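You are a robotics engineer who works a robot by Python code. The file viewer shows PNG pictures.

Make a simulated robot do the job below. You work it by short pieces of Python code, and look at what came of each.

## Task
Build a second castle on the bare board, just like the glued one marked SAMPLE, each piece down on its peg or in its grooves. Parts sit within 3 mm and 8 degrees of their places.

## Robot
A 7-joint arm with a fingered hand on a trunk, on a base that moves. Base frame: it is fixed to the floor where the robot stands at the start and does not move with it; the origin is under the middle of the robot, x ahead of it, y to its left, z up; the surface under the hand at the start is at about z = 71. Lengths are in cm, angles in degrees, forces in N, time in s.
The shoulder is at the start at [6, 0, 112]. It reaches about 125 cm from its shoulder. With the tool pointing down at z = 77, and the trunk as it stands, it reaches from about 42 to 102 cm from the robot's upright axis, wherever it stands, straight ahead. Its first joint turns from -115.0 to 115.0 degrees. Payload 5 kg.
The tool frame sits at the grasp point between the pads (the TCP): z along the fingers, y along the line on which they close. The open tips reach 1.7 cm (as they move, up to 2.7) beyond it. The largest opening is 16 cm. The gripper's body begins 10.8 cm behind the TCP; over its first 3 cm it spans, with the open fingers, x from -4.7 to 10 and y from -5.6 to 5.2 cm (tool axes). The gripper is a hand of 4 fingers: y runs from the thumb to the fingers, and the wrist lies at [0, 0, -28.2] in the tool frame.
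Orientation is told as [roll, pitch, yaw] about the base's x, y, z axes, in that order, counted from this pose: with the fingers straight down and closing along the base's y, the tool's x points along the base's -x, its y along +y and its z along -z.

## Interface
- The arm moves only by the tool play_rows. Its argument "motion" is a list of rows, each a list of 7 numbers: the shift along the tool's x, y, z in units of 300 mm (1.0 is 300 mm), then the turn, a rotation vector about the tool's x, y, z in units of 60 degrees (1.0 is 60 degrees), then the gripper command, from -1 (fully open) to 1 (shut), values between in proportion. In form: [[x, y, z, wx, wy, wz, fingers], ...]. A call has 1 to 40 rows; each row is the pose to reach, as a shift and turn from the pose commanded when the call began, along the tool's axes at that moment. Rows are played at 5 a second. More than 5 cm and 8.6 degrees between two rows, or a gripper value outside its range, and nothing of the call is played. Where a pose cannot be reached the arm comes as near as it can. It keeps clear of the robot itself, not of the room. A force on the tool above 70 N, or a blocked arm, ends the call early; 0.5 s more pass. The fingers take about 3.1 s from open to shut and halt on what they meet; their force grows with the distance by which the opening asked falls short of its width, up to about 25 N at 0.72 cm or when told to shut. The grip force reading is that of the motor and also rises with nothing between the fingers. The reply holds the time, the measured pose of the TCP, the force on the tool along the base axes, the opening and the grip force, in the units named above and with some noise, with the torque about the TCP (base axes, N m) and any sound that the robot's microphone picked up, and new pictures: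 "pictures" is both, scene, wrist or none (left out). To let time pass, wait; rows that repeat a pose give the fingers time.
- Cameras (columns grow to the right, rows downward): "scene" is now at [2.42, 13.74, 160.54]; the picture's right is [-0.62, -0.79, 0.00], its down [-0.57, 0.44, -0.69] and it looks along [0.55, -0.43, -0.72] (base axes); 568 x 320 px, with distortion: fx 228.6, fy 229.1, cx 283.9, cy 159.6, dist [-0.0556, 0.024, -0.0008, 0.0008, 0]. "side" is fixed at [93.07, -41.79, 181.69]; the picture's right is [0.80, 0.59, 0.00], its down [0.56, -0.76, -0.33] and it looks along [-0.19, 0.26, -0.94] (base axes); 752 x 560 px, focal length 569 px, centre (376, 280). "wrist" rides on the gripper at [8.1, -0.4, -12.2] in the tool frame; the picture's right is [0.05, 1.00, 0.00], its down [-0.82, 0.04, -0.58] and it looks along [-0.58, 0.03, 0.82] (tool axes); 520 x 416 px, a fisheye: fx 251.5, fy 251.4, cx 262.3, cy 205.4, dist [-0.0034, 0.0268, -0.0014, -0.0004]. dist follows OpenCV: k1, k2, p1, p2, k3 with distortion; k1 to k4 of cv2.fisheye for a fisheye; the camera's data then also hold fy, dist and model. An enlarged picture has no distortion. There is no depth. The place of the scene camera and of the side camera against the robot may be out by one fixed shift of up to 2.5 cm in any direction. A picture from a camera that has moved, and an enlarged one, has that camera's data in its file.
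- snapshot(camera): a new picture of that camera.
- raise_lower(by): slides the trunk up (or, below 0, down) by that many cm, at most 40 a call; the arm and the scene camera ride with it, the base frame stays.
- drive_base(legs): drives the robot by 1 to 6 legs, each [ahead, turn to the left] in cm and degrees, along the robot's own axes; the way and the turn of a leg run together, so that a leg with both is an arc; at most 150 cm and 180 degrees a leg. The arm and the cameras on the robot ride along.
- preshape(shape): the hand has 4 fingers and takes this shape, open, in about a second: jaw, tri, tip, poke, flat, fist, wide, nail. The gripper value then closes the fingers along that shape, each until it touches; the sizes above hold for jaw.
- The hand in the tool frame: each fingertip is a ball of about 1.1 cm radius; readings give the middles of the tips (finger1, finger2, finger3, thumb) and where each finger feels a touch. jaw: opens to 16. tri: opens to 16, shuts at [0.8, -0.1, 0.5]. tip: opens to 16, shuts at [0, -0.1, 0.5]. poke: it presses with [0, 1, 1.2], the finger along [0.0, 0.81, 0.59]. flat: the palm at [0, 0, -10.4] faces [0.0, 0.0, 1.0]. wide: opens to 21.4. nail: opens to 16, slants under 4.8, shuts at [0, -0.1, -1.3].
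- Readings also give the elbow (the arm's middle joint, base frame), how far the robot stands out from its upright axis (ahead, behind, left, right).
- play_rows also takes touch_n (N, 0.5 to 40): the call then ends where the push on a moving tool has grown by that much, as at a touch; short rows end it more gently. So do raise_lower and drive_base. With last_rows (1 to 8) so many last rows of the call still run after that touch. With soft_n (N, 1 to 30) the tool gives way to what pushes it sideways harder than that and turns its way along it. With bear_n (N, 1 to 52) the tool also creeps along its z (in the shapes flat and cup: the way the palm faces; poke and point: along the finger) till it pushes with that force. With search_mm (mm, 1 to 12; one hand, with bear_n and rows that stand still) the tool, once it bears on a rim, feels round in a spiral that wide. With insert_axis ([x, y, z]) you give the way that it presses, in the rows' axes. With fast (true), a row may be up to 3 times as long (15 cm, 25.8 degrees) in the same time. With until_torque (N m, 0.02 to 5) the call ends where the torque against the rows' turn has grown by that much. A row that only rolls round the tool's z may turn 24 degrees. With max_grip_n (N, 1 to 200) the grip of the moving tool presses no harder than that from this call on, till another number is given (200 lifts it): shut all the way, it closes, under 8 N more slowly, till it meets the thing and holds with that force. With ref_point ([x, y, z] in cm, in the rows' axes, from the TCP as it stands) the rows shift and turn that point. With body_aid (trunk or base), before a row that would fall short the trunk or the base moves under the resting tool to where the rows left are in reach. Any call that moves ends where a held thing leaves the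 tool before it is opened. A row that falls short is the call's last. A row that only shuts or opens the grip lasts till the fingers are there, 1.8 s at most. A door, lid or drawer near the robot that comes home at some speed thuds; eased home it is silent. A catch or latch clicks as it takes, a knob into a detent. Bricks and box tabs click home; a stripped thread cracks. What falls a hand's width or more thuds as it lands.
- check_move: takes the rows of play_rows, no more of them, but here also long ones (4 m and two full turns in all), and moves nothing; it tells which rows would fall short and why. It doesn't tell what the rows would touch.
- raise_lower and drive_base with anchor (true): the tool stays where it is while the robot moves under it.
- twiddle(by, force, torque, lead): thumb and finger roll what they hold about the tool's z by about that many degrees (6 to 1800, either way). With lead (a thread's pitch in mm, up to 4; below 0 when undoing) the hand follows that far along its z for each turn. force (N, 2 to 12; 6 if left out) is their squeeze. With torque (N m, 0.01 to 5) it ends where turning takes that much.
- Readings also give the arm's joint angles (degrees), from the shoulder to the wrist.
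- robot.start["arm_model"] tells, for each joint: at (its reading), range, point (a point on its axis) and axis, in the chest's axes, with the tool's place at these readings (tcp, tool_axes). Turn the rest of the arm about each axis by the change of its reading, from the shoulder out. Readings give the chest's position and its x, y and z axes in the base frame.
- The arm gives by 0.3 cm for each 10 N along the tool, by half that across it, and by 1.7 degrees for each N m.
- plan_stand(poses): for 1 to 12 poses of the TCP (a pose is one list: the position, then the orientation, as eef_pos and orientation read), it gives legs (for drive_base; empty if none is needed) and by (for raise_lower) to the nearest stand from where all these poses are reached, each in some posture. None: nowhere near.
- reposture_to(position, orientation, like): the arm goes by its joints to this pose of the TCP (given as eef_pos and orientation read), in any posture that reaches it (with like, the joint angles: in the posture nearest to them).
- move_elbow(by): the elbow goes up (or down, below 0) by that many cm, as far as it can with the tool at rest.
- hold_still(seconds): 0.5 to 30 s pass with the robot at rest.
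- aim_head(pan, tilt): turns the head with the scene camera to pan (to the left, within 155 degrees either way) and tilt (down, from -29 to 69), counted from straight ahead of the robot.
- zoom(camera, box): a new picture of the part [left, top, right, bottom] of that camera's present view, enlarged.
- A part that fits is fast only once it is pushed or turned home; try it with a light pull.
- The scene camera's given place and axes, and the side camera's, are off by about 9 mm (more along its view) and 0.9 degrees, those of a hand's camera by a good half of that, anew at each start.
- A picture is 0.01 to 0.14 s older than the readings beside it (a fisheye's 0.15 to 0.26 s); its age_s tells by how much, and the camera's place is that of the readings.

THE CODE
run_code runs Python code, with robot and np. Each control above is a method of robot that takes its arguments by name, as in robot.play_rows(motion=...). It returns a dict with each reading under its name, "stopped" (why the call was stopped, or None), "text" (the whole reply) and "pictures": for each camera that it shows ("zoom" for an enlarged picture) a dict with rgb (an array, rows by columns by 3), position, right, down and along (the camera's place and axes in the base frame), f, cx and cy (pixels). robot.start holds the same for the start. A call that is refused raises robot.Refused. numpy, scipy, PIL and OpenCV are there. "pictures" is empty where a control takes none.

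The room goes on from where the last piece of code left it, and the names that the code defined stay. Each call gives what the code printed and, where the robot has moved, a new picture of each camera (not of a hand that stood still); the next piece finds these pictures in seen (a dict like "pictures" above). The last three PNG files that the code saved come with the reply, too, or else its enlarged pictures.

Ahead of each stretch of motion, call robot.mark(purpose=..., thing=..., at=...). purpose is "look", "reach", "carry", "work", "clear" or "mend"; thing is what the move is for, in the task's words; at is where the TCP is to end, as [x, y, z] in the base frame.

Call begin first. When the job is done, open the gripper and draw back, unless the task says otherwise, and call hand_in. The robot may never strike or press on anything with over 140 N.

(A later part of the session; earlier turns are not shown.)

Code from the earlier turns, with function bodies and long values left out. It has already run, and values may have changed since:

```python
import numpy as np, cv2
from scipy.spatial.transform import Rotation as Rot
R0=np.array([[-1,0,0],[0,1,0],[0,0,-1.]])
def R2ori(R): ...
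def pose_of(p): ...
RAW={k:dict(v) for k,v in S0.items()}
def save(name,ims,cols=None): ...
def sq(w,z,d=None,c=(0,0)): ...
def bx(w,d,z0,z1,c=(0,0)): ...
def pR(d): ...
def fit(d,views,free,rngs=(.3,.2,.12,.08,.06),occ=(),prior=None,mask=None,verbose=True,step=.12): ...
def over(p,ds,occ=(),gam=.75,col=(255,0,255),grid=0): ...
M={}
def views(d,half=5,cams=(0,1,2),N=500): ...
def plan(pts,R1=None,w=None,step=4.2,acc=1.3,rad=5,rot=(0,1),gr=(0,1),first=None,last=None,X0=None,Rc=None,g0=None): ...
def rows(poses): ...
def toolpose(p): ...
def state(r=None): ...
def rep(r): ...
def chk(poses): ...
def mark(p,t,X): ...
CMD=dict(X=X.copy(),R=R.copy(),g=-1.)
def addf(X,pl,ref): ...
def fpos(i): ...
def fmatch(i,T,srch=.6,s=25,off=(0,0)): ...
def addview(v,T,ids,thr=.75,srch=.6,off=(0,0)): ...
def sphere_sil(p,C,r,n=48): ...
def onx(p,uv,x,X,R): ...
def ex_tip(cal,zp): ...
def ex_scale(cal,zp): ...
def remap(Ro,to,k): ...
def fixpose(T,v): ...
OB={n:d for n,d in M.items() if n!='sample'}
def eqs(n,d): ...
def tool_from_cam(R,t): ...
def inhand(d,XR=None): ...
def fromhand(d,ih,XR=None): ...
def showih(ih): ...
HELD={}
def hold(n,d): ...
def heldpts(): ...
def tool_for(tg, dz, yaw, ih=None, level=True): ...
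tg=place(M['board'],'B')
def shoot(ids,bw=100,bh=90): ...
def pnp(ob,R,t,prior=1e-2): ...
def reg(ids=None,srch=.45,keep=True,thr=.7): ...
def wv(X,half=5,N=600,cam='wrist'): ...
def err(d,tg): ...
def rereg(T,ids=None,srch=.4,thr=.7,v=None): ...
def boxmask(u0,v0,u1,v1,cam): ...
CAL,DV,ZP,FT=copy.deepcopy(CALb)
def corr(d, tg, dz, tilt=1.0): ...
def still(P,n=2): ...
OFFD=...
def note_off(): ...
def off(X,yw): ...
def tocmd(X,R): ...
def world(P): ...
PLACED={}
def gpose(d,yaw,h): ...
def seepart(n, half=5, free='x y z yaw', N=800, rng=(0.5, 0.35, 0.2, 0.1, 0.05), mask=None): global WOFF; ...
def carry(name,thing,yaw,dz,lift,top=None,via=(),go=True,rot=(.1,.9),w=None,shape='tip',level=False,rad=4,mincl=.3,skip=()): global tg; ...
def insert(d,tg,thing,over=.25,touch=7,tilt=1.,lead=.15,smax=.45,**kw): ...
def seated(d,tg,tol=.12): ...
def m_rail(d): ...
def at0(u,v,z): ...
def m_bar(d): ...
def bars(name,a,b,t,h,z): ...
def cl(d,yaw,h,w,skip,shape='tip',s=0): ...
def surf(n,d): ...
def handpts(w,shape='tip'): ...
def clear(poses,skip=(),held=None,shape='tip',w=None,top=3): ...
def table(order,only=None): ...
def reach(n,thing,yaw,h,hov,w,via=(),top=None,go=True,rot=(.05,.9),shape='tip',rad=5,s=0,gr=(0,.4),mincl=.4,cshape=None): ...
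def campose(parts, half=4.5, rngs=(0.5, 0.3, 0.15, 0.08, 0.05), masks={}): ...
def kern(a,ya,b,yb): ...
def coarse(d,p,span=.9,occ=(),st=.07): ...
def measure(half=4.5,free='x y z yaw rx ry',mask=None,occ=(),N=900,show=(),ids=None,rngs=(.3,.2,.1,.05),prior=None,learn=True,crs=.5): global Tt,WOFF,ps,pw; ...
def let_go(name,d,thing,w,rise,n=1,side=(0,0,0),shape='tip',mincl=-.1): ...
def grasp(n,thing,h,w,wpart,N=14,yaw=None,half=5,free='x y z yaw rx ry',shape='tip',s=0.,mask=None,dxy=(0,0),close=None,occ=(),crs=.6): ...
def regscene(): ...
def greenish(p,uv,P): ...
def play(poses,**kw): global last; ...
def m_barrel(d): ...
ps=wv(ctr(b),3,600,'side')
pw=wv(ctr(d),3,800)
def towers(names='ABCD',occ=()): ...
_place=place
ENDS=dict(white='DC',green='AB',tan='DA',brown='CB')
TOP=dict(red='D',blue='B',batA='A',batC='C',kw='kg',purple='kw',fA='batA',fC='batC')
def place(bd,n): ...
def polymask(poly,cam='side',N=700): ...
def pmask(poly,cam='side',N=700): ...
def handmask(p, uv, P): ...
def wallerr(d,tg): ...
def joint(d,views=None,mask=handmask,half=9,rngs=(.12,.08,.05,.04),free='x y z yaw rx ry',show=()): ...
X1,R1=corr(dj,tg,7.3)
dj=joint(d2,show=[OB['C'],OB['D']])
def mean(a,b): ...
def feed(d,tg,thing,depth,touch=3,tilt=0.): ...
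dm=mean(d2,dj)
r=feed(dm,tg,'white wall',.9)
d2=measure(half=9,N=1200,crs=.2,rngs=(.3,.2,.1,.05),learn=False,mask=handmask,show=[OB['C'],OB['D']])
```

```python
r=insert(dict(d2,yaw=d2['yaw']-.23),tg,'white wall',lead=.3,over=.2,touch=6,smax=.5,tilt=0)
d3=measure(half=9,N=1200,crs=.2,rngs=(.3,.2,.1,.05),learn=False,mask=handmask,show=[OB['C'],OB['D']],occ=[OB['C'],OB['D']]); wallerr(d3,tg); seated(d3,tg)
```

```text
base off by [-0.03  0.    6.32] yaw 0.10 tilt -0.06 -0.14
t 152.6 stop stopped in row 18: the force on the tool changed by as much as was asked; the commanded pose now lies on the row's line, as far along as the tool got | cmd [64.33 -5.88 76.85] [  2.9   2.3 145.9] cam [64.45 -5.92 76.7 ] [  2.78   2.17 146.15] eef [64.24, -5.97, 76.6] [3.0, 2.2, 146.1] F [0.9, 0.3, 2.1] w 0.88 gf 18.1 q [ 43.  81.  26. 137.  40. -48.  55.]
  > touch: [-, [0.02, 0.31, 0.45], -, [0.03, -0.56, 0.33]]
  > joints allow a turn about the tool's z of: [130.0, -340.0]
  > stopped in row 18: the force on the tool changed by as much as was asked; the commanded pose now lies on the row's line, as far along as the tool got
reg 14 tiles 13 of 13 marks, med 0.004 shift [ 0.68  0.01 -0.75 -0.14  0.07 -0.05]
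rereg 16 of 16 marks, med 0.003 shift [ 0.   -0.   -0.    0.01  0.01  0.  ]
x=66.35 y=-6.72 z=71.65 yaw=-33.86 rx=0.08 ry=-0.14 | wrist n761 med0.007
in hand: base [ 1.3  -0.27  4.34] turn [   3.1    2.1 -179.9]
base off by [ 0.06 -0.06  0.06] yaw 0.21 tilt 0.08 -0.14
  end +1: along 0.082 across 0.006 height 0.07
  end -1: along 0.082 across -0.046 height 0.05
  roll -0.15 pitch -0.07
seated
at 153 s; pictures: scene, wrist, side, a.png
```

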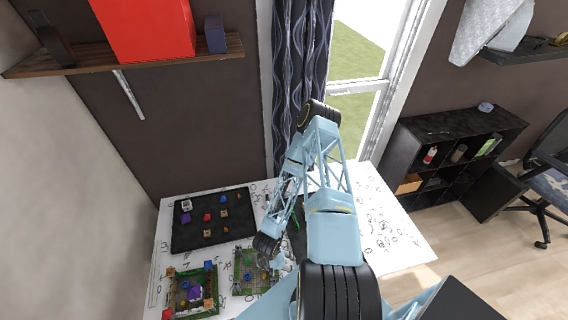

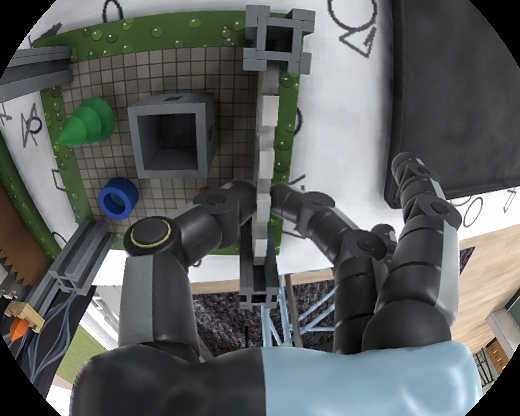

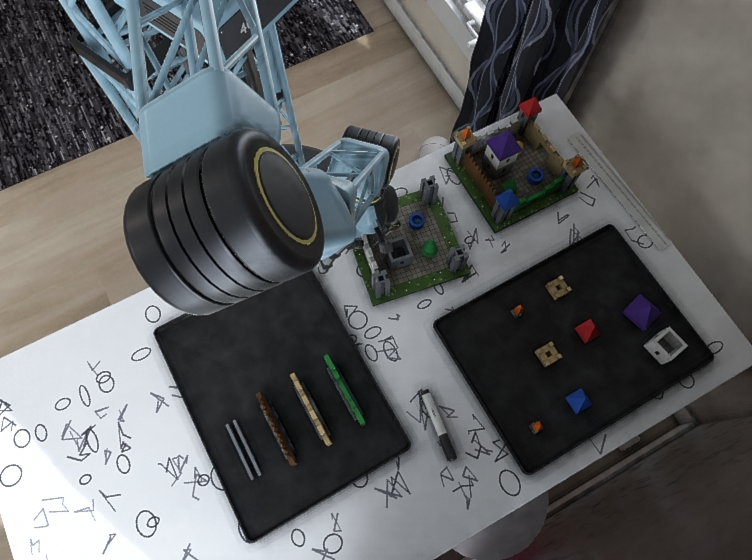

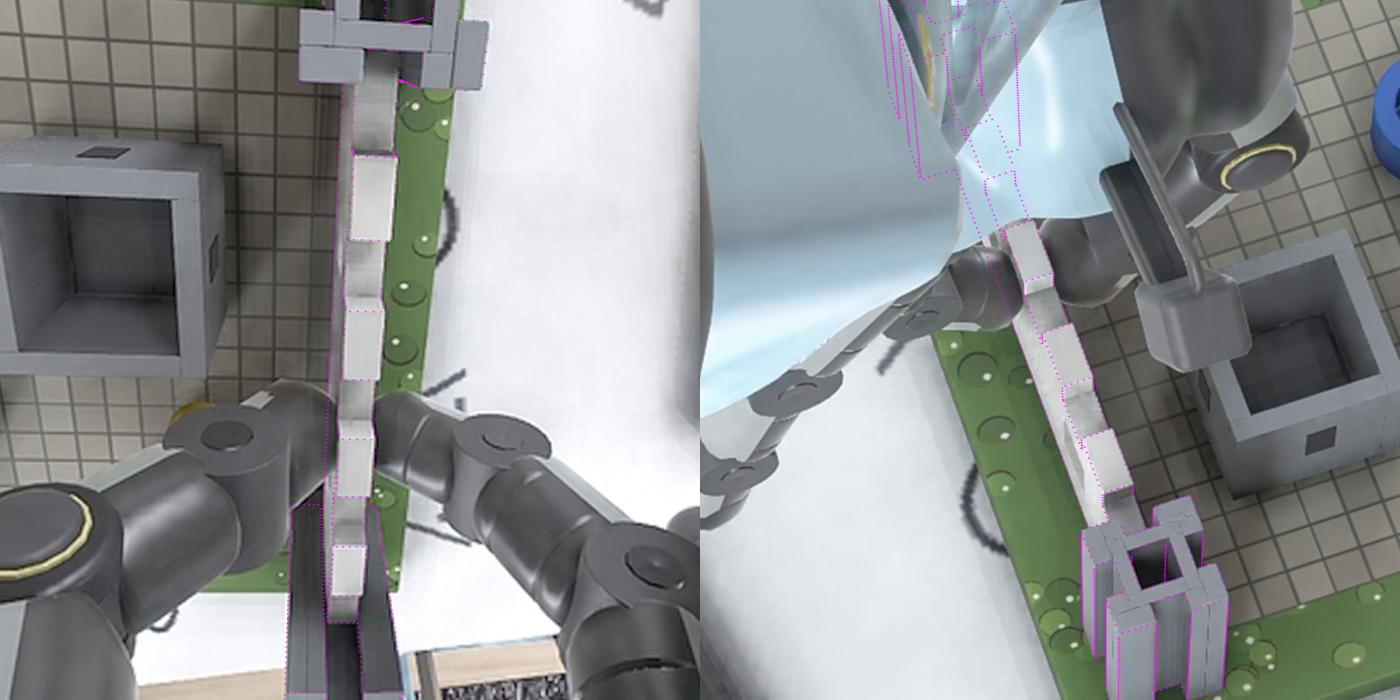

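```python
def m_brown(d): return [bx(d['L'],d['t'],0,d['h'])]+[np.array(sq(d['mw'],d['h']-.001,d['t'],(k*d['mp'],0))+[[k*d['mp'],0,d['mh']]]) for k in np.arange(11)-5]
V=views(M['brown'],8.5,(0,2),1000); b=dict(M['brown'],m_=m_brown,h=4.6,mp=1.08,mw=1.0,mh=5.45)
b=fit(b,V,'x y yaw L t h mp mw mh',rngs=(.25,.15,.1,.06),occ=[OB['rail_brown']]); M['brown']=b; OB['brown']=b
save('c',[over(V[1],b,occ=[OB['rail_brown']])])
r=let_go('white',dict(d3,z=ZP['board']),'white wall',2.0,5.5)
if r:
    r=reach('brown','brown wall',M['brown']['yaw']+180,3.9,3.4,2.4,top=81.5,via=[CMD['X']+[1,-4,1.0]],gr=(.3,.7),s=1.4,rad=6)
    if r: im,e=seepart('brown',half=8.5,N=1000,rng=(.4,.3,.2,.1,.05)); save('b',[im]); print(r['elbow'],r['fingertips'])
```

```text
x=74.04 y=-44.25 yaw=-23.44 L=14.14 t=0.80 h=4.59 mp=1.10 mw=1.10 mh=5.64 | side n777 med0.005 wrist n462 med0.007
clear [('white', 0.57), ('kg', 1.08), ('barrel', 2.3)] every row is in reach
t 154.7 stop None | cmd [64.33 -5.88 82.35] [  2.9   2.3 145.9] cam [64.41 -5.62 82.19] [  2.81   2.22 146.16] eef [64.19, -5.82, 82.05] [3.0, 2.2, 146.1] F [0.8, -1.2, -0.1] w 2.09 gf 0.0 q [ 43.  74.  28. 142.  44. -46.  55.]
  > joints allow a turn about the tool's z of: [150.0, -360.0]
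15 every row is in reach [('brown', 1.67), ('tan', 3.11), ('C', 3.12)] at grasp [('rail_brown', 1.83), ('tan', 1.97), ('rimN2_3', 2.45)]
t 158.1 stop None | cmd [ 74.58 -44.76  79.43] [  0.    0.  156.6] cam [ 74.87 -44.75  79.26] [  0.    -0.17 156.69] eef [74.73, -44.79, 79.17] [0.2, -0.1, 156.6] F [0.3, -0.2, 0.2] w 2.4 gf 0.0 q [ 40.  68. -10. 103.  44.  13.  27.]
  > mean force: [0.08, 0.04, -0.16]
  > joints allow a turn about the tool's z of: [170.0, -300.0]
x=73.70 y=-44.28 z=71.03 yaw=-23.38 | wrist n963 med0.006
shift [ 0.34  0.04 -0.14] yaw -0.05
offset [ 1.05 -0.1  -0.92] turn [0.06 0.15 0.13]
[71.07, -31.5, 151.48] [[2.96, 12.51, -1.55], [0.09, 2.13, 0.63], [-3.02, 12.58, -1.46], [0.06, -2.46, 0.42]]
at 158 s; pictures: scene, wrist, side, c.png, b.png
```

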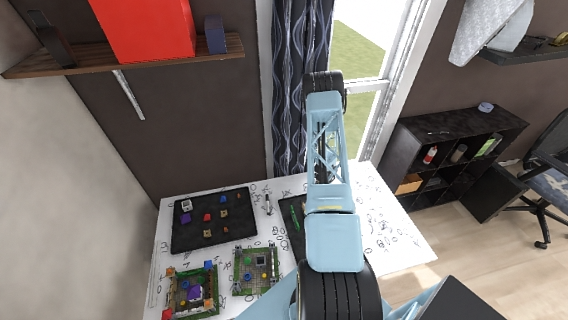

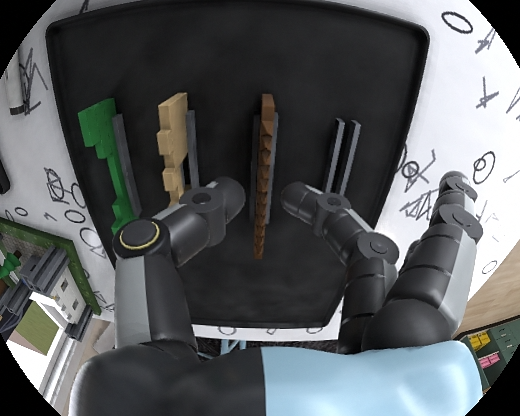

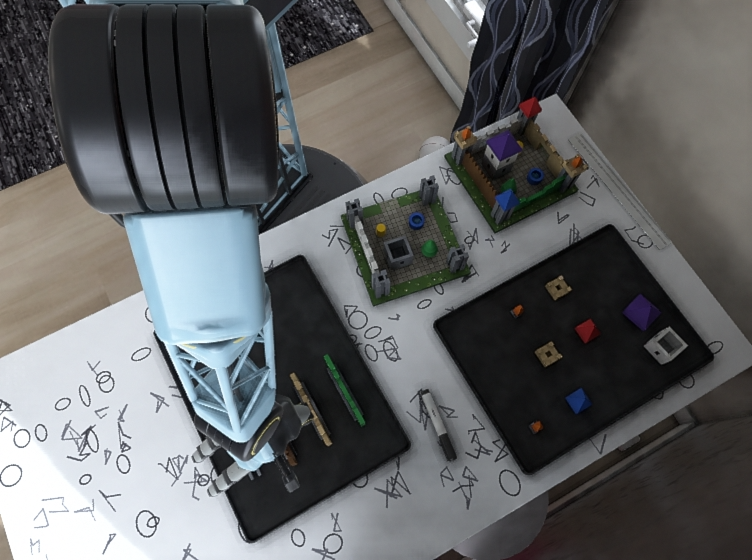

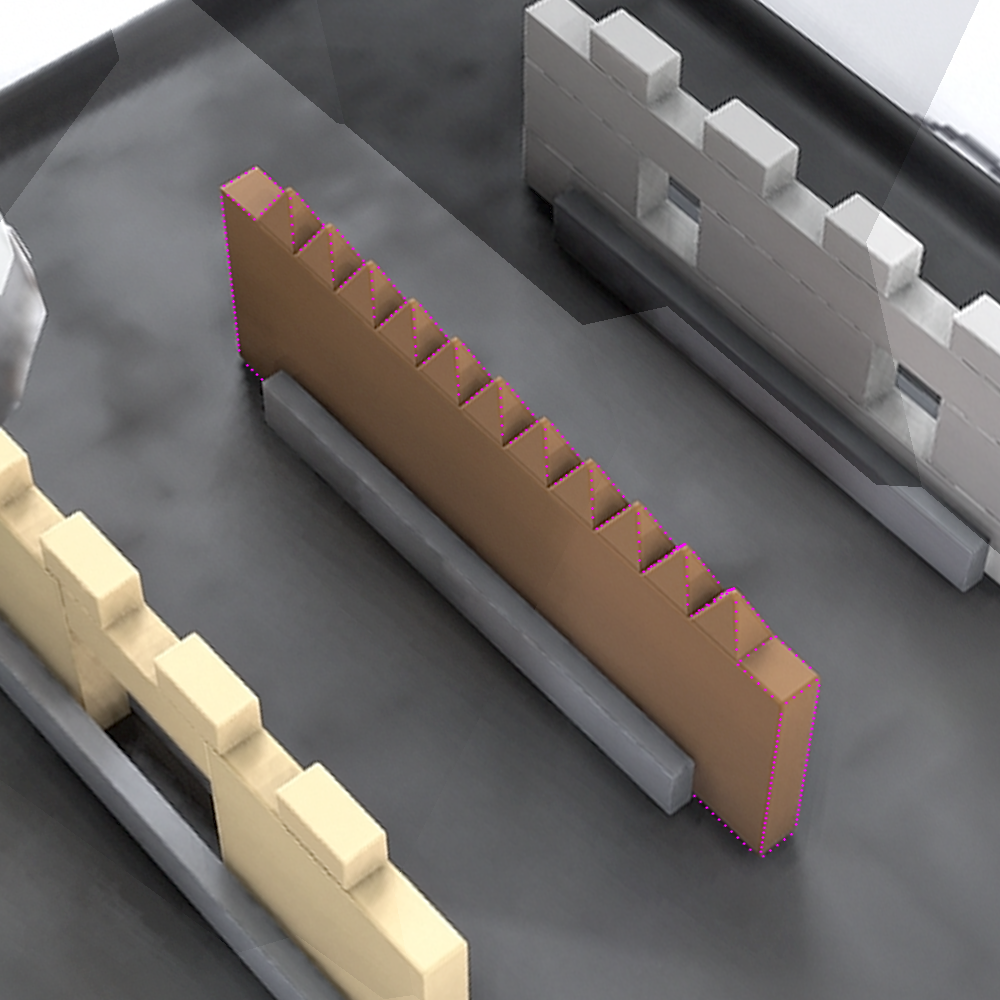

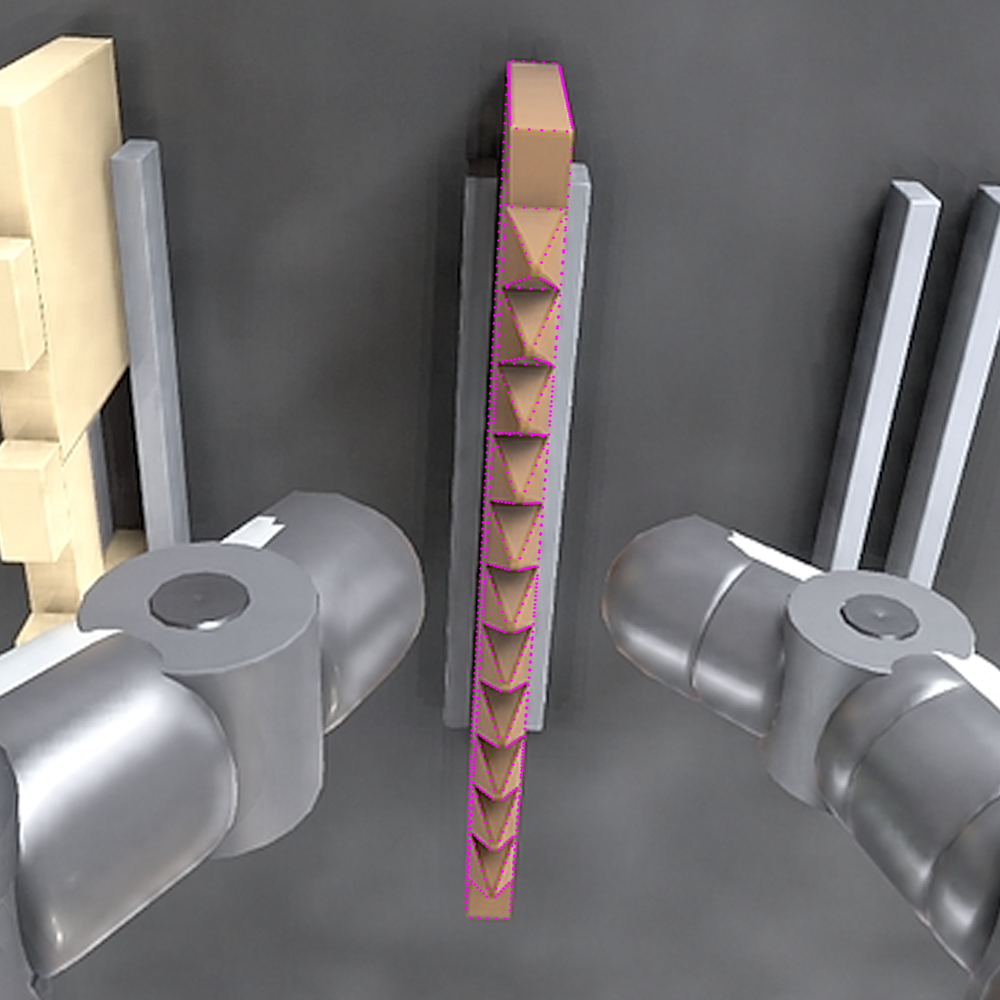

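```python
OFFD[-1]=(OFFD[-1][0],OFFD[-1][1],OFFD[-1][2]-[.15,0,0])
towers('BC')
im=grasp('brown','brown wall',3.9,2.0,.8,N=18,half=8.5,s=1.4,dxy=(0,-.08),close=(1.3,0),occ=[OB['rail_brown']],crs=.3)
def expect(roll,pitch):
    b,R=HELD['ih']; e=Rot.from_matrix(R0@R).as_euler('xyz',degrees=True); Rn=R0.T@Rot.from_euler('xyz',[roll,pitch,e[2]],degrees=True).as_matrix(); g=np.array([0,-.1,.35])
    HELD['ih']=(g+Rn@R.T@(b-g),Rn); showih(HELD['ih'])
expect(2.8,-1.4)
r=carry('brown','brown wall',-124,7.55,8.0,top=86.5,w=.8,rot=(.2,.85),level=True,rad=4)
if r: d2=measure(half=9,N=1200,show=[OB['C'],OB['B']],crs=.3,rngs=(.4,.3,.2,.1,.05),mask=handmask); wallerr(d2,tg)
```

```text
B x=81.89 y=2.20 yaw=56.18 | side n1199 med0.009
   in board axes [-0.04  0.01] yaw 0.21
C x=72.96 y=-11.16 yaw=55.83 | side n1229 med0.007
   in board axes [ 0.03 -0.03] yaw -0.14
way down [('brown', 0.51), ('rail_brown', 1.71), ('tan', 2.03)]
t 161.2 stop None | cmd [ 74.27 -44.72  76.17] [  0.    0.  156.4] cam [ 74.65 -44.82  75.96] [  0.07  -0.15 156.64] eef [74.42, -44.7, 75.87] [0.2, -0.1, 156.6] F [-0.2, -1.1, 0.4] w 0.85 gf 17.8 q [ 41.  71.  -9. 101.  44.  12.  26.]
  > mean force: [-0.09, -0.33, 0.06]
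  > touch: [-, [-0.05, 0.4, 0.53], -, [0.04, -0.45, 0.31]]
  > joints allow a turn about the tool's z of: [170.0, -300.0]
[[2.98, 11.18, -0.37], [0.04, 1.02, 0.54], [-2.93, 11.19, -0.56], [0.04, -1.36, 0.32]]
x=74.01 y=-44.23 z=70.98 yaw=-23.44 rx=0.67 ry=-0.55 | wrist n915 med0.008
in hand: base [-1.41 -0.09  4.26] turn [  0.9  -0.4 179.9]
in hand: base [-1.34 -0.22  4.28] turn [  2.8  -1.4 179.9]
20 every row is in reach [('B', 0.56), ('C', 0.56), ('rail_brown', 2.14), ('white', 3.06)] | seated [('kg', 0.44), ('tree', 0.91), ('board', 2.6)]
t 165.4 stop None | cmd [77.5  -3.32 84.3 ] [   2.8   -1.4 -123.7] cam [77.49 -3.24 83.82] [   2.77   -1.44 -123.47] eef [77.49, -3.3, 83.93] [2.8, -1.4, -123.4] F [0.3, 0.0, -1.0] w 0.86 gf 17.9 q [  6.  59.   3. 130.  26. -13.   3.]
  > mean force: [0.25, 0.09, -1.16]
  > touch: [-, [-0.01, 0.39, 0.35], -, [-0.02, -0.47, 0.26]]
  > joints allow a turn about the tool's z of: [250.0, -300.0]
reg 12 tiles 17 of 17 marks, med 0.004 shift [ 0.78  0.01 -0.55 -0.06 -0.04  0.02]
rereg 17 of 17 marks, med 0.003 shift [ 0.    0.   -0.   -0.01  0.01  0.  ]
offset [ 0.78  0.08 -1.03] turn [-0.09  0.02  0.26]
x=77.51 y=-4.42 z=79.04 yaw=56.54 rx=0.31 ry=0.71 | wrist n1658 med0.008
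in hand: base [-1.31 -0.26  4.26] turn [  3.6  -1.3 179.9]
base off by [0.03 0.08 7.46] yaw 0.25 tilt 0.31 0.71
  end +1: along 0.085 across 0.047 height 7.44
  end -1: along 0.085 across -0.014 height 7.47
  roll -0.76 pitch 0.14
at 165 s; pictures: scene, wrist, side, a.png
```

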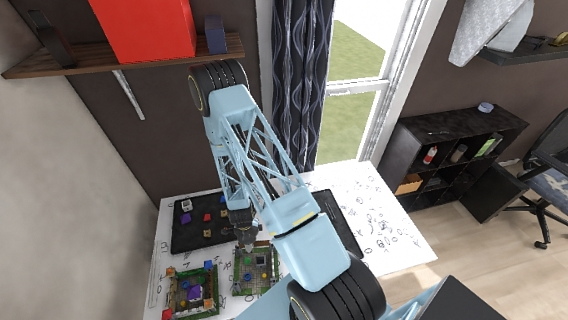

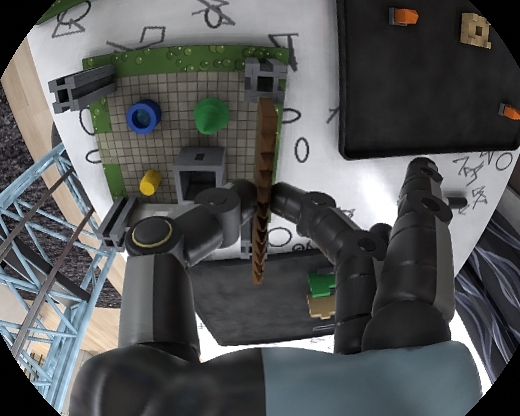

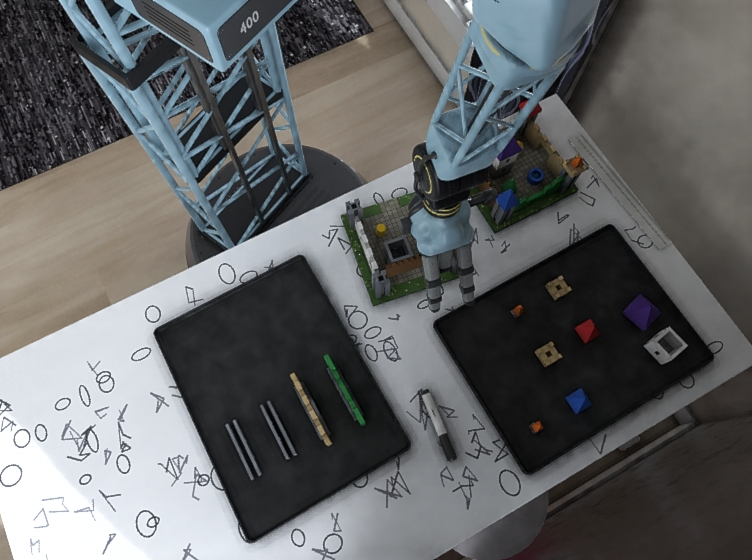

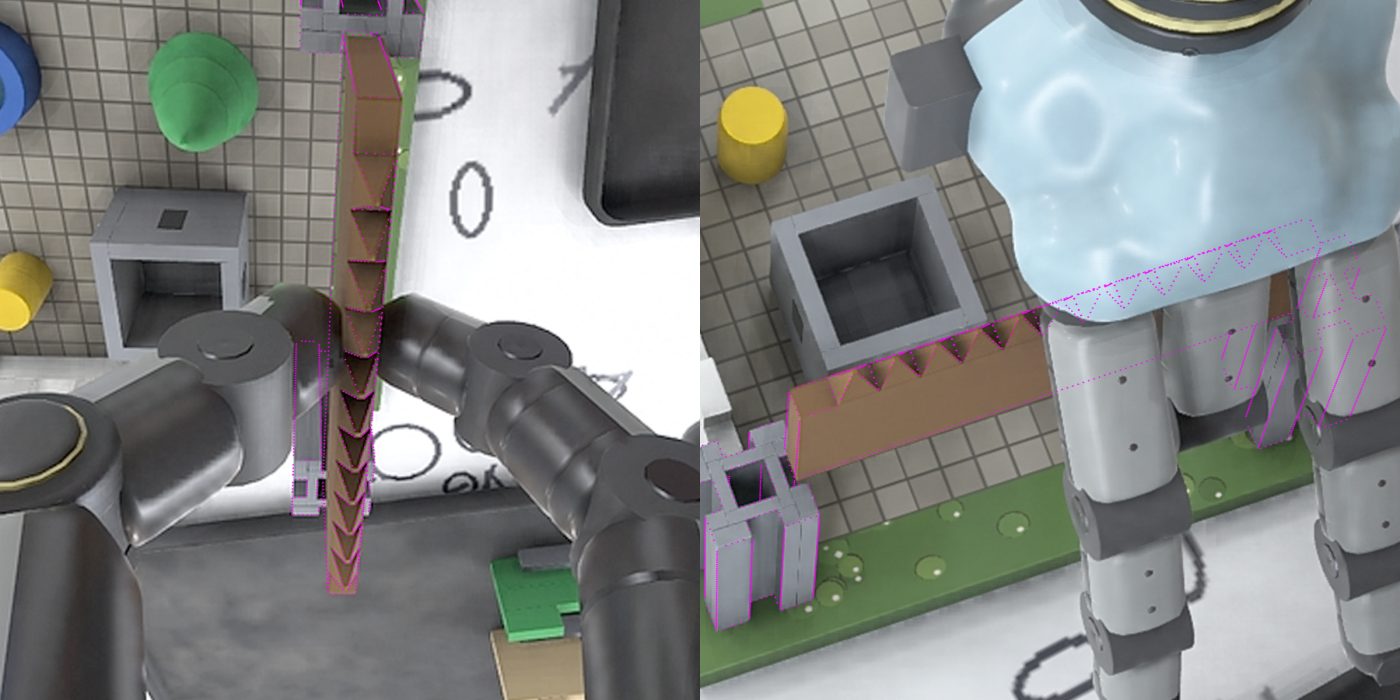

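```python
dj=joint(d2); dm=mean(d2,dj); HELD.update(d=d2,ih=inhand(d2))
dy=(dm['yaw']-tg['yaw']+90)%180-90
r=feed(dict(dm,yaw=dm['yaw']-.5*dy),tg,'brown wall',1.15)
d2=measure(half=9,N=1200,crs=.2,rngs=(.3,.2,.1,.05),learn=False,mask=handmask,show=[OB['C'],OB['B']]); wallerr(d2,tg)
```

```text
x=77.53 y=-4.41 z=79.06 yaw=56.57 rx=-0.04 ry=-0.04 | wrist n1566 med0.007 side n886 med0.007
in hand: base [-1.29 -0.19  4.24] turn [  2.8  -1.5 179.9]
base off by [0.1  0.07 7.48] yaw 0.28 tilt -0.04 -0.04
  end +1: along 0.113 across -0.014 height 7.48
  end -1: along 0.113 across -0.084 height 7.48
  roll 0.06 pitch 0.01
base off by [0.07 0.07 7.47] yaw 0.13 tilt 0.13 0.33
t 167.0 stop None | cmd [77.43 -3.39 83.15] [   2.8   -1.4 -123.8] cam [77.47 -3.44 82.91] [   2.74   -1.49 -123.36] eef [77.37, -3.39, 82.85] [2.8, -1.5, -123.4] F [1.4, -0.3, -0.3] w 0.86 gf 17.9 q [  6.  61.   4. 129.  26. -13.   3.]
  > touch: [-, [0.02, 0.44, 0.39], -, [0.0, -0.38, 0.33]]
  > joints allow a turn about the tool's z of: [250.0, -300.0]
reg 13 tiles 15 of 15 marks, med 0.006 shift [ 0.8   0.13 -0.35  0.06 -0.11 -0.08]
rereg 19 of 19 marks, med 0.005 shift [-0.    0.01 -0.01 -0.03  0.01  0.  ]
x=77.54 y=-4.48 z=78.36 yaw=56.80 rx=-2.07 ry=1.05 | wrist n1711 med0.007
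in hand: base [-1.46 -0.16  4.2 ] turn [   2.6    0.9 -179.7]
base off by [ 0.04 -0.13  6.78] yaw 0.52 tilt -2.07 1.05
  end +1: along -0.093 across -0.043 height 6.50
  end -1: along -0.081 across -0.174 height 7.06
  roll 0.28 pitch 2.30
at 167 s; pictures: scene, wrist, side, a.png
```

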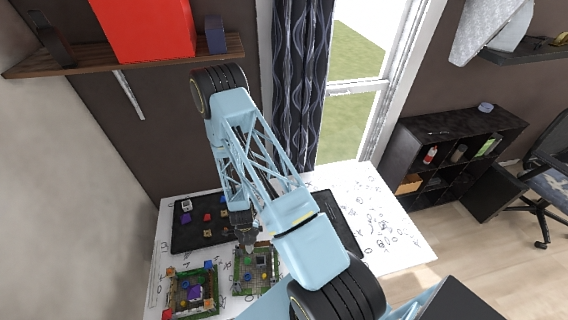

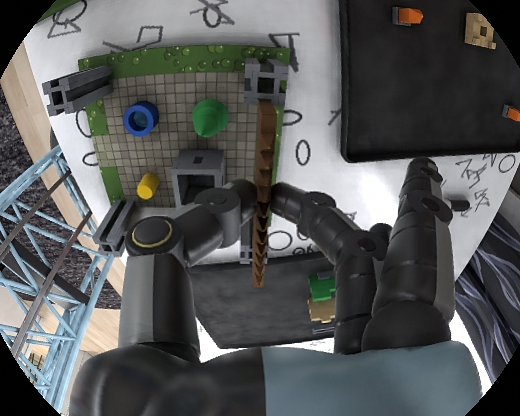

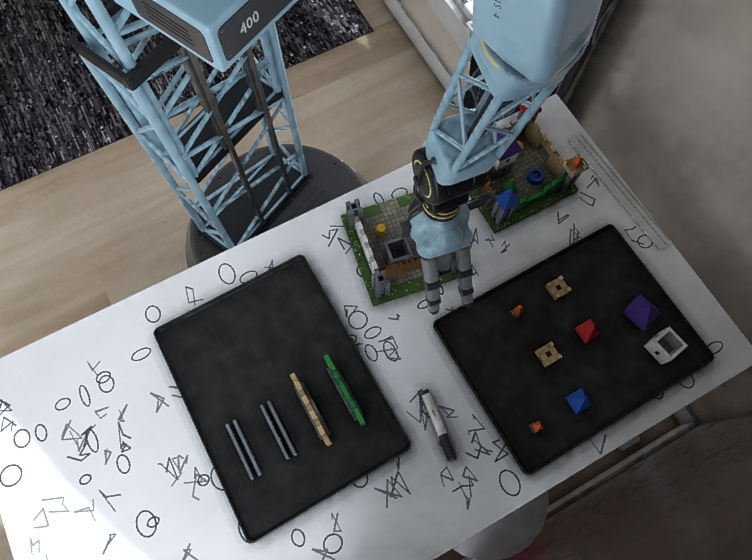

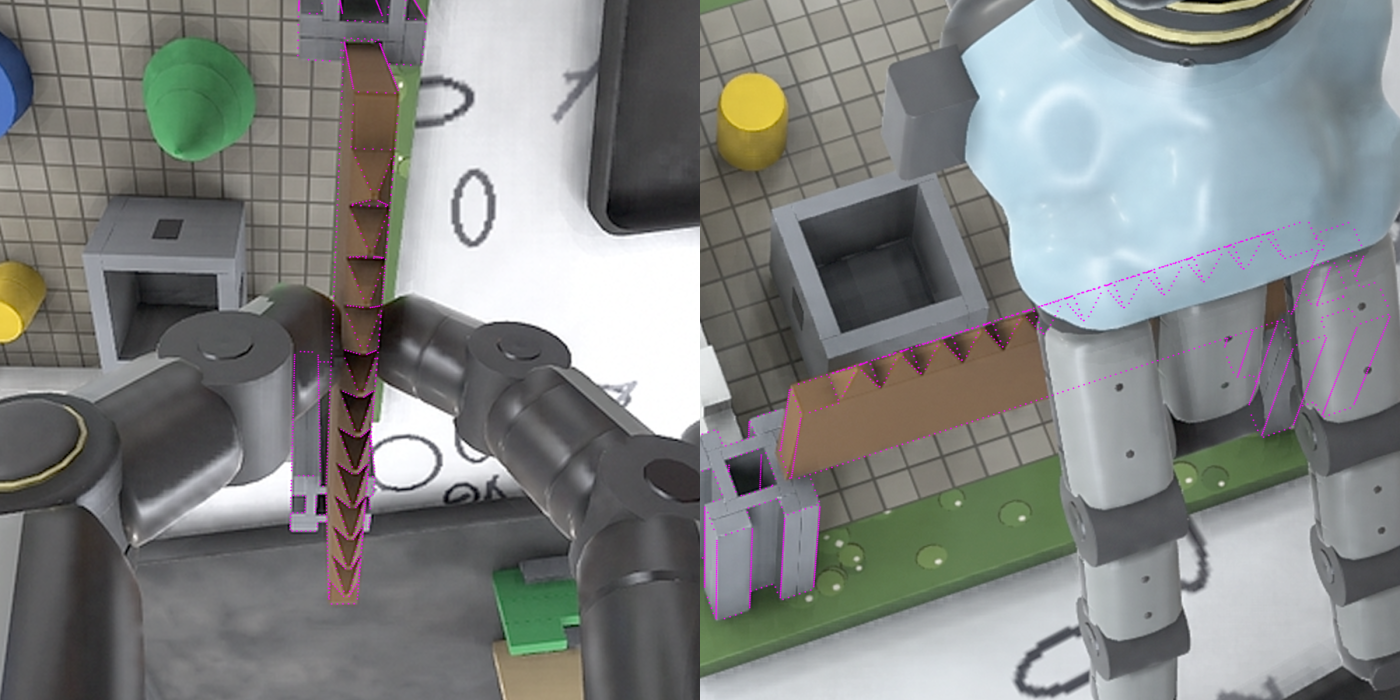

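```python
HELD.update(d=d2,ih=inhand(d2))
mark('mend','brown wall',CMD['X']+off(CMD['X'],-124)+[0,0,.45])
r=play(still([(CMD['X']+[0,0,z],CMD['R'],CMD['g']) for z in(.25,.45)],2))
d2=measure(half=9,N=1200,crs=.2,rngs=(.5,.4,.3,.2,.1,.05),learn=False,mask=handmask); wallerr(d2,tg); dj=joint(d2,show=[OB['C'],OB['B']])
```

```text
t 167.9 stop None | cmd [77.43 -3.39 83.6 ] [   2.8   -1.4 -123.8] cam [77.48 -3.2  83.41] [   2.82   -1.49 -123.46] eef [77.41, -3.25, 83.39] [2.9, -1.4, -123.4] F [0.5, 0.8, -1.6] w 0.86 gf 17.7 q [  6.  60.   4. 130.  26. -13.   3.]
  > mean force: [-0.25, -0.25, -0.56]
  > touch: [-, [-0.05, 0.38, 0.33], -, [0.02, -0.43, 0.3]]
  > joints allow a turn about the tool's z of: [250.0, -300.0]
reg 13 tiles 17 of 17 marks, med 0.005 shift [ 0.78 -0.05 -0.72  0.04 -0.1   0.03]
rereg 18 of 18 marks, med 0.004 shift [-0.01 -0.01  0.    0.02 -0.01 -0.  ]
x=77.53 y=-4.39 z=78.49 yaw=56.44 rx=0.40 ry=0.49 | wrist n1670 med0.009
in hand: base [-1.26 -0.25  4.21] turn [  3.5  -1.4 179.8]
base off by [0.07 0.12 6.91] yaw 0.16 tilt 0.40 0.49
  end +1: along 0.142 across 0.027 height 6.91
  end -1: along 0.143 across -0.013 height 6.90
  roll -0.63 pitch -0.06
x=77.51 y=-4.45 z=78.44 yaw=56.38 rx=-0.31 ry=0.26 | wrist n1618 med0.008 side n865 med0.009
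in hand: base [-1.35 -0.2   4.27] turn [  2.9  -1.  179.8]
base off by [0.07 0.02 6.85] yaw 0.09 tilt -0.31 0.26
  end +1: along 0.052 across -0.036 height 6.80
  end -1: along 0.052 across -0.060 height 6.90
  roll -0.04 pitch 0.40
at 168 s; pictures: scene, wrist, side, a.png
```

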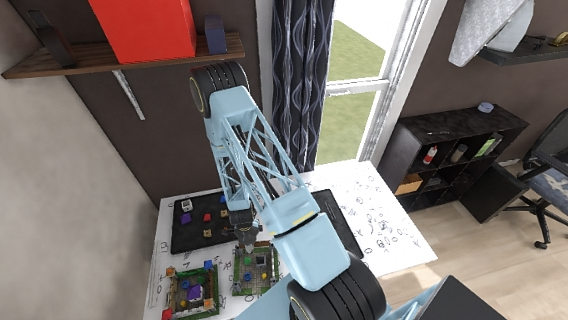

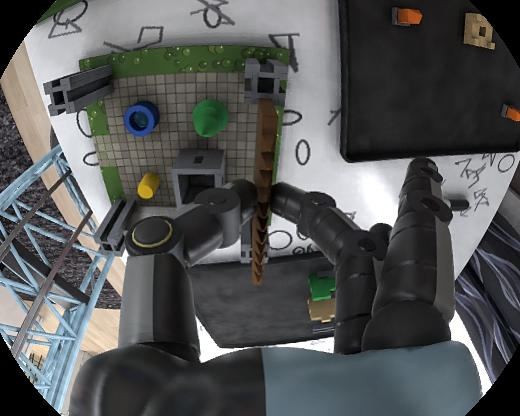

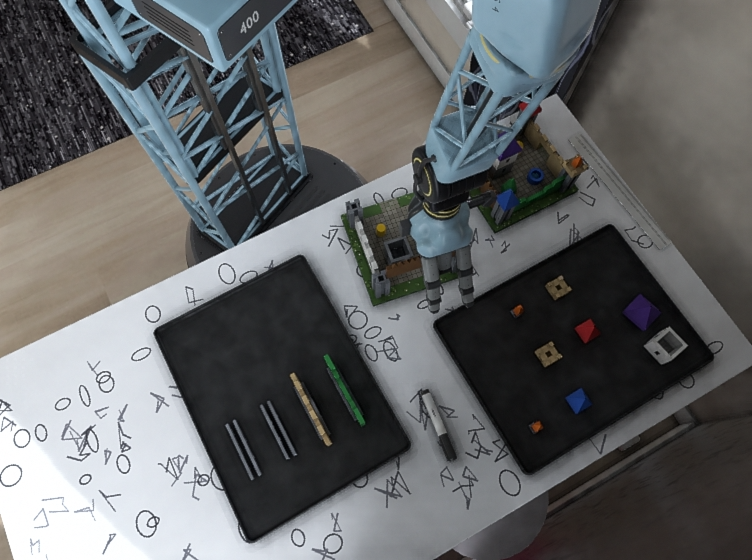

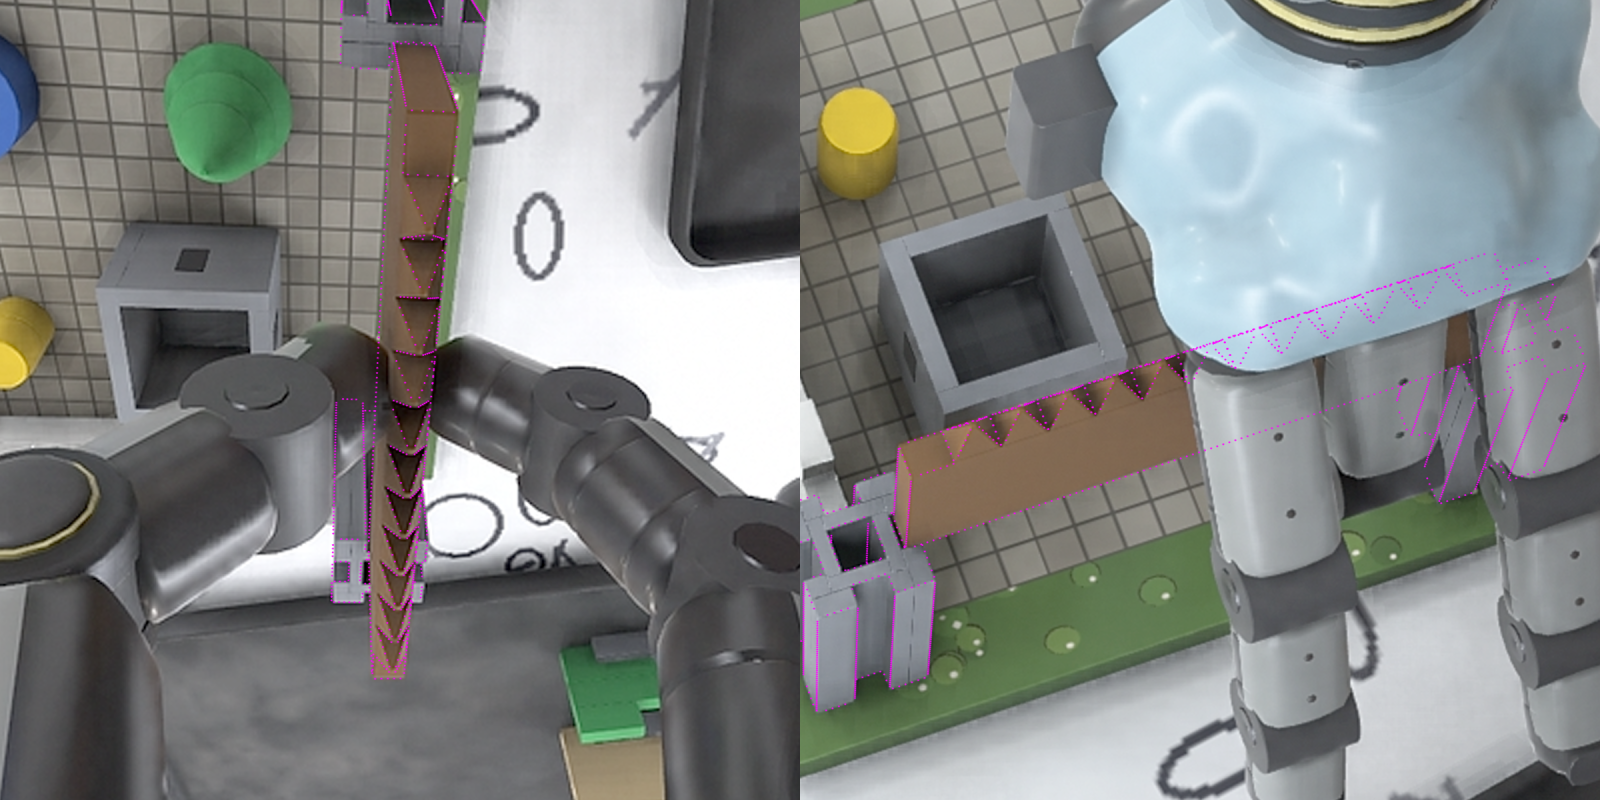

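```python
import inspect
r=feed(dj,tg,'brown wall',0.8)
print(r['stopped'], r['text'][:600])
d3=measure(half=9,N=1200,crs=.2,rngs=(.3,.2,.1,.05),learn=False,mask=handmask); wallerr(d3,tg)
d3j=joint(d3)
```

```text
base off by [0.07 0.02 6.85] yaw 0.09 tilt -0.31 0.26
t 169.5 stop None | cmd [77.36 -3.41 82.8 ] [   2.8   -1.4 -123.9] cam [77.35 -3.35 82.57] [   2.78   -1.37 -123.45] eef [77.25, -3.32, 82.4] [2.9, -1.4, -123.4] F [0.0, 0.3, -0.8] w 0.86 gf 17.5 q [  7.  61.   4. 129.  26. -14.   3.]
  > touch: [-, [0.01, 0.35, 0.39], -, [0.03, -0.42, 0.3]]
  > joints allow a turn about the tool's z of: [250.0, -300.0]
None t: 169.5
eef_pos: [77.25, -3.32, 82.4]
orientation: [2.9, -1.4, -123.4]
force: [0.0, 0.3, -0.8]
moment: [-0.02, -0.02, -0.01]
width: 0.86
grasp_force: 17.5
shape: tip
fingertips: [[2.99, 10.49, -0.06], [0.04, 1.02, 0.54], [-2.91, 9.52, 0.47], [0.04, -1.36, 0.32]]
touch: [-, [0.01, 0.35, 0.39], -, [0.03, -0.42, 0.3]]
joint angles: [6.6, 61.4, 3.8, 129.4, 25.7, -13.8, 3.4]
elbow: [80.78, -5.27, 156.46]
joints allow a turn about the tool's z of: [250.0, -300.0]
trunk travel left (down, up): [-71.9, 27.1]
robot x, y, heading: [28.79, 0.06, 0.3]
stands out: [60.6, 31.0, 35.0, 35.0]
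chest position: 
reg 13 tiles 18 of 18 marks, med 0.003 shift [ 0.71  0.04 -0.66 -0.04  0.01  0.02]
rereg 19 of 19 marks, med 0.003 shift [-0.   -0.    0.    0.01 -0.   -0.  ]
x=77.29 y=-4.54 z=77.65 yaw=56.48 rx=-0.48 ry=-0.35 | wrist n1687 med0.007
in hand: base [-1.35 -0.15  4.3 ] turn [  2.2  -1.2 179.9]
base off by [-0.11 -0.09  6.06] yaw 0.19 tilt -0.48 -0.35
  end +1: along -0.140 across 0.068 height 6.04
  end -1: along -0.140 across 0.020 height 6.09
  roll 0.56 pitch 0.20
x=77.31 y=-4.51 z=77.67 yaw=56.57 rx=-0.04 ry=-0.53 | wrist n1610 med0.008 side n835 med0.010
in hand: base [-1.28 -0.15  4.27] turn [  2.3  -1.7 179.9]
base off by [-0.08 -0.03  6.09] yaw 0.28 tilt -0.04 -0.53
  end +1: along -0.068 across 0.088 height 6.12
  end -1: along -0.067 across 0.017 height 6.06
  roll 0.46 pitch -0.26
at 170 s; pictures: scene, wrist, side, a.png
```

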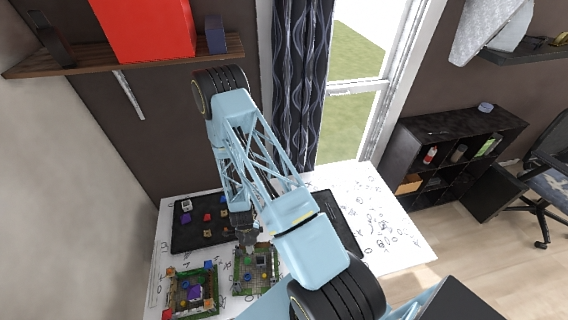

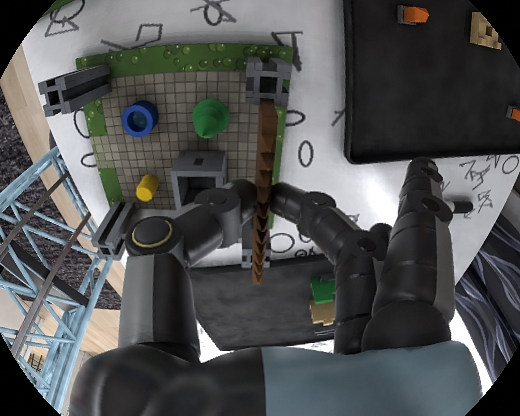

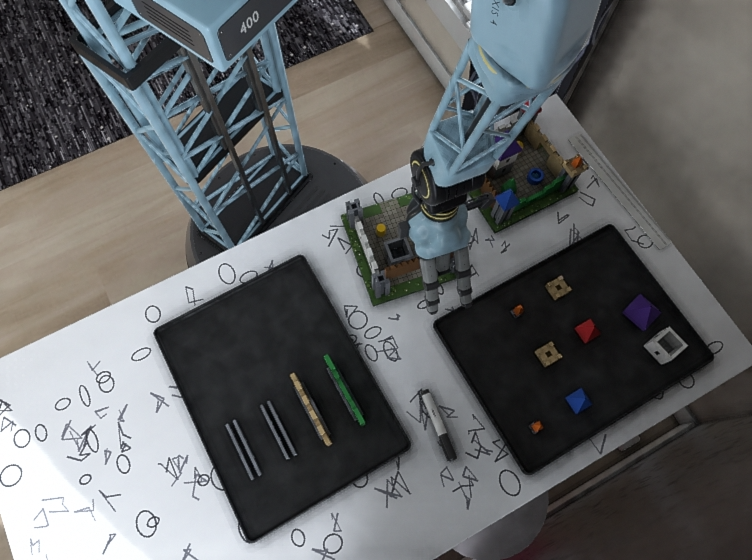

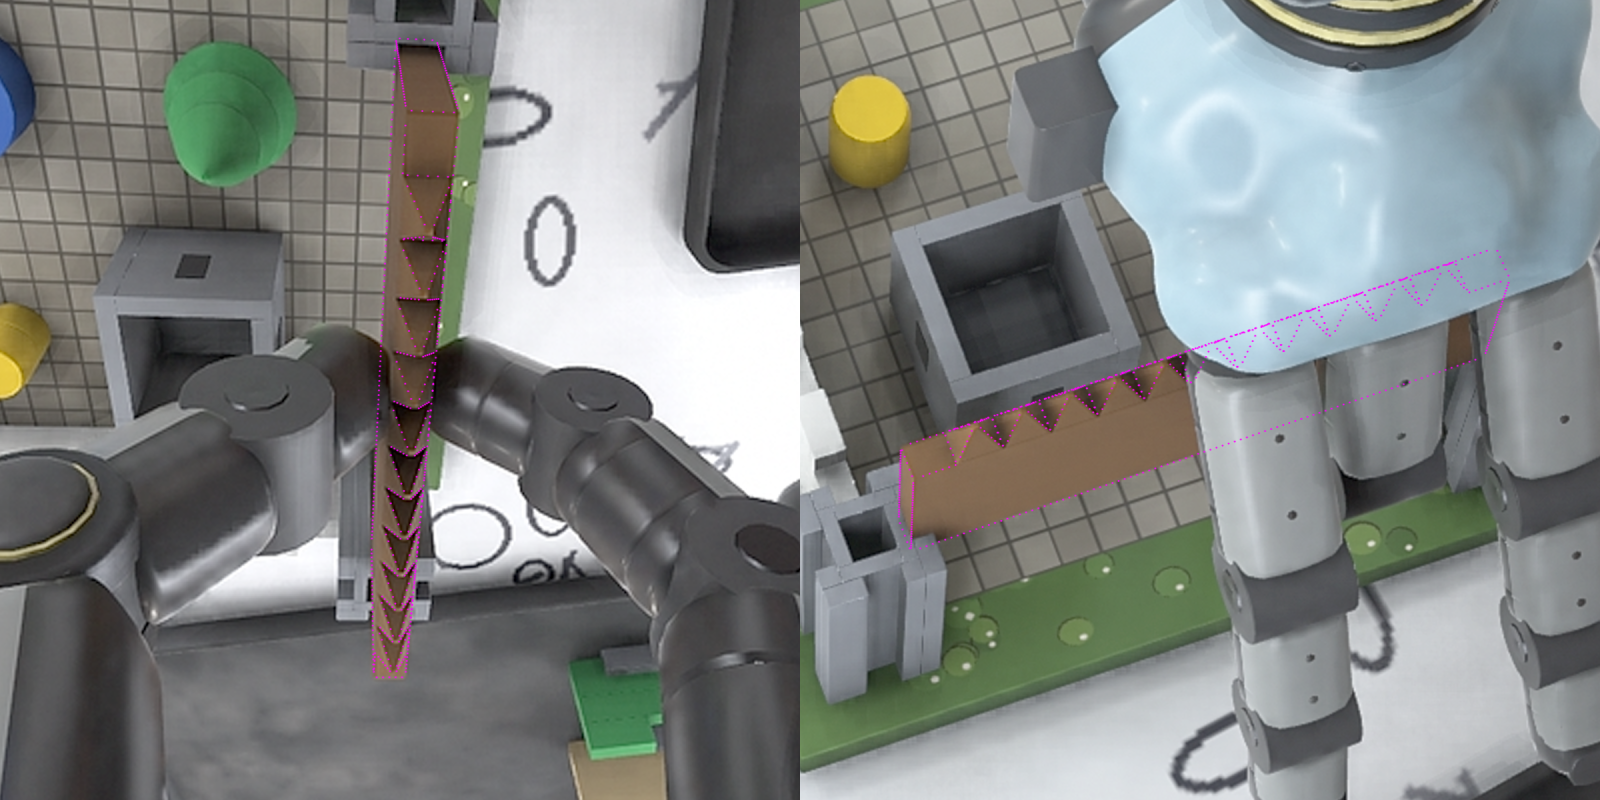

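```python
dm=dict(d3j); dm['x']=(d3j['x']+tg['x']*0+d3j['x'])/2
r=insert(d3j,tg,'brown wall',lead=.3,over=.2,touch=6,smax=.5,tilt=0)
print(r['stopped'])
d4=measure(half=9,N=1200,crs=.2,rngs=(.3,.2,.1,.05),learn=False,mask=handmask); wallerr(d4,tg)
d4j=joint(d4); seated(d4j,tg)
```

```text
base off by [-0.08 -0.03  6.09] yaw 0.28 tilt -0.04 -0.53
t 173.5 stop stopped in row 17: the force on the tool changed by as much as was asked; the commanded pose now lies on the row's line, as far along as the tool got | cmd [77.45 -3.39 76.67] [   2.8   -1.4 -124.2] cam [77.55 -3.39 76.53] [   2.78   -1.42 -123.95] eef [77.44, -3.3, 76.4] [2.9, -1.4, -123.9] F [0.0, -0.8, 1.2] w 0.88 gf 18.6 q [  8.  69.   5. 124.  25. -17.   4.]
  > touch: [-, [0.08, 0.38, 0.38], -, [-0.03, -0.41, 0.29]]
  > joints allow a turn about the tool's z of: [240.0, -300.0]
  > stopped in row 17: the force on the tool changed by as much as was asked; the commanded pose now lies on the row's line, as far along as the tool got
stopped in row 17: the force on the tool changed by as much as was asked; the commanded pose now lies on the row's line, as far along as the tool got
reg 17 tiles 19 of 19 marks, med 0.004 shift [ 0.71  0.11 -0.7  -0.01 -0.07 -0.01]
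rereg 20 of 20 marks, med 0.004 shift [-0.01 -0.01  0.    0.01 -0.01 -0.  ]
x=77.50 y=-4.51 z=71.59 yaw=55.93 rx=0.26 ry=0.72 | wrist n1480 med0.006
in hand: base [-1.36 -0.21  4.26] turn [  3.6  -1.2 179.8]
base off by [ 0.03 -0.01  0.01] yaw -0.35 tilt 0.26 0.72
  end +1: along 0.009 across -0.071 height -0.01
  end -1: along 0.009 across 0.016 height 0.03
  roll -0.74 pitch 0.18
x=77.51 y=-4.49 z=71.62 yaw=55.92 rx=0.38 ry=0.83 | wrist n1354 med0.006 side n722 med0.007
in hand: base [-1.33 -0.23  4.23] turn [  3.8  -1.2 179.8]
base off by [0.03 0.02 0.04] yaw -0.36 tilt 0.38 0.83
  end +1: along 0.033 across -0.056 height 0.02
  end -1: along 0.034 across 0.035 height 0.05
  roll -0.90 pitch 0.14
seated
at 174 s; pictures: scene, wrist, side, a.png
```

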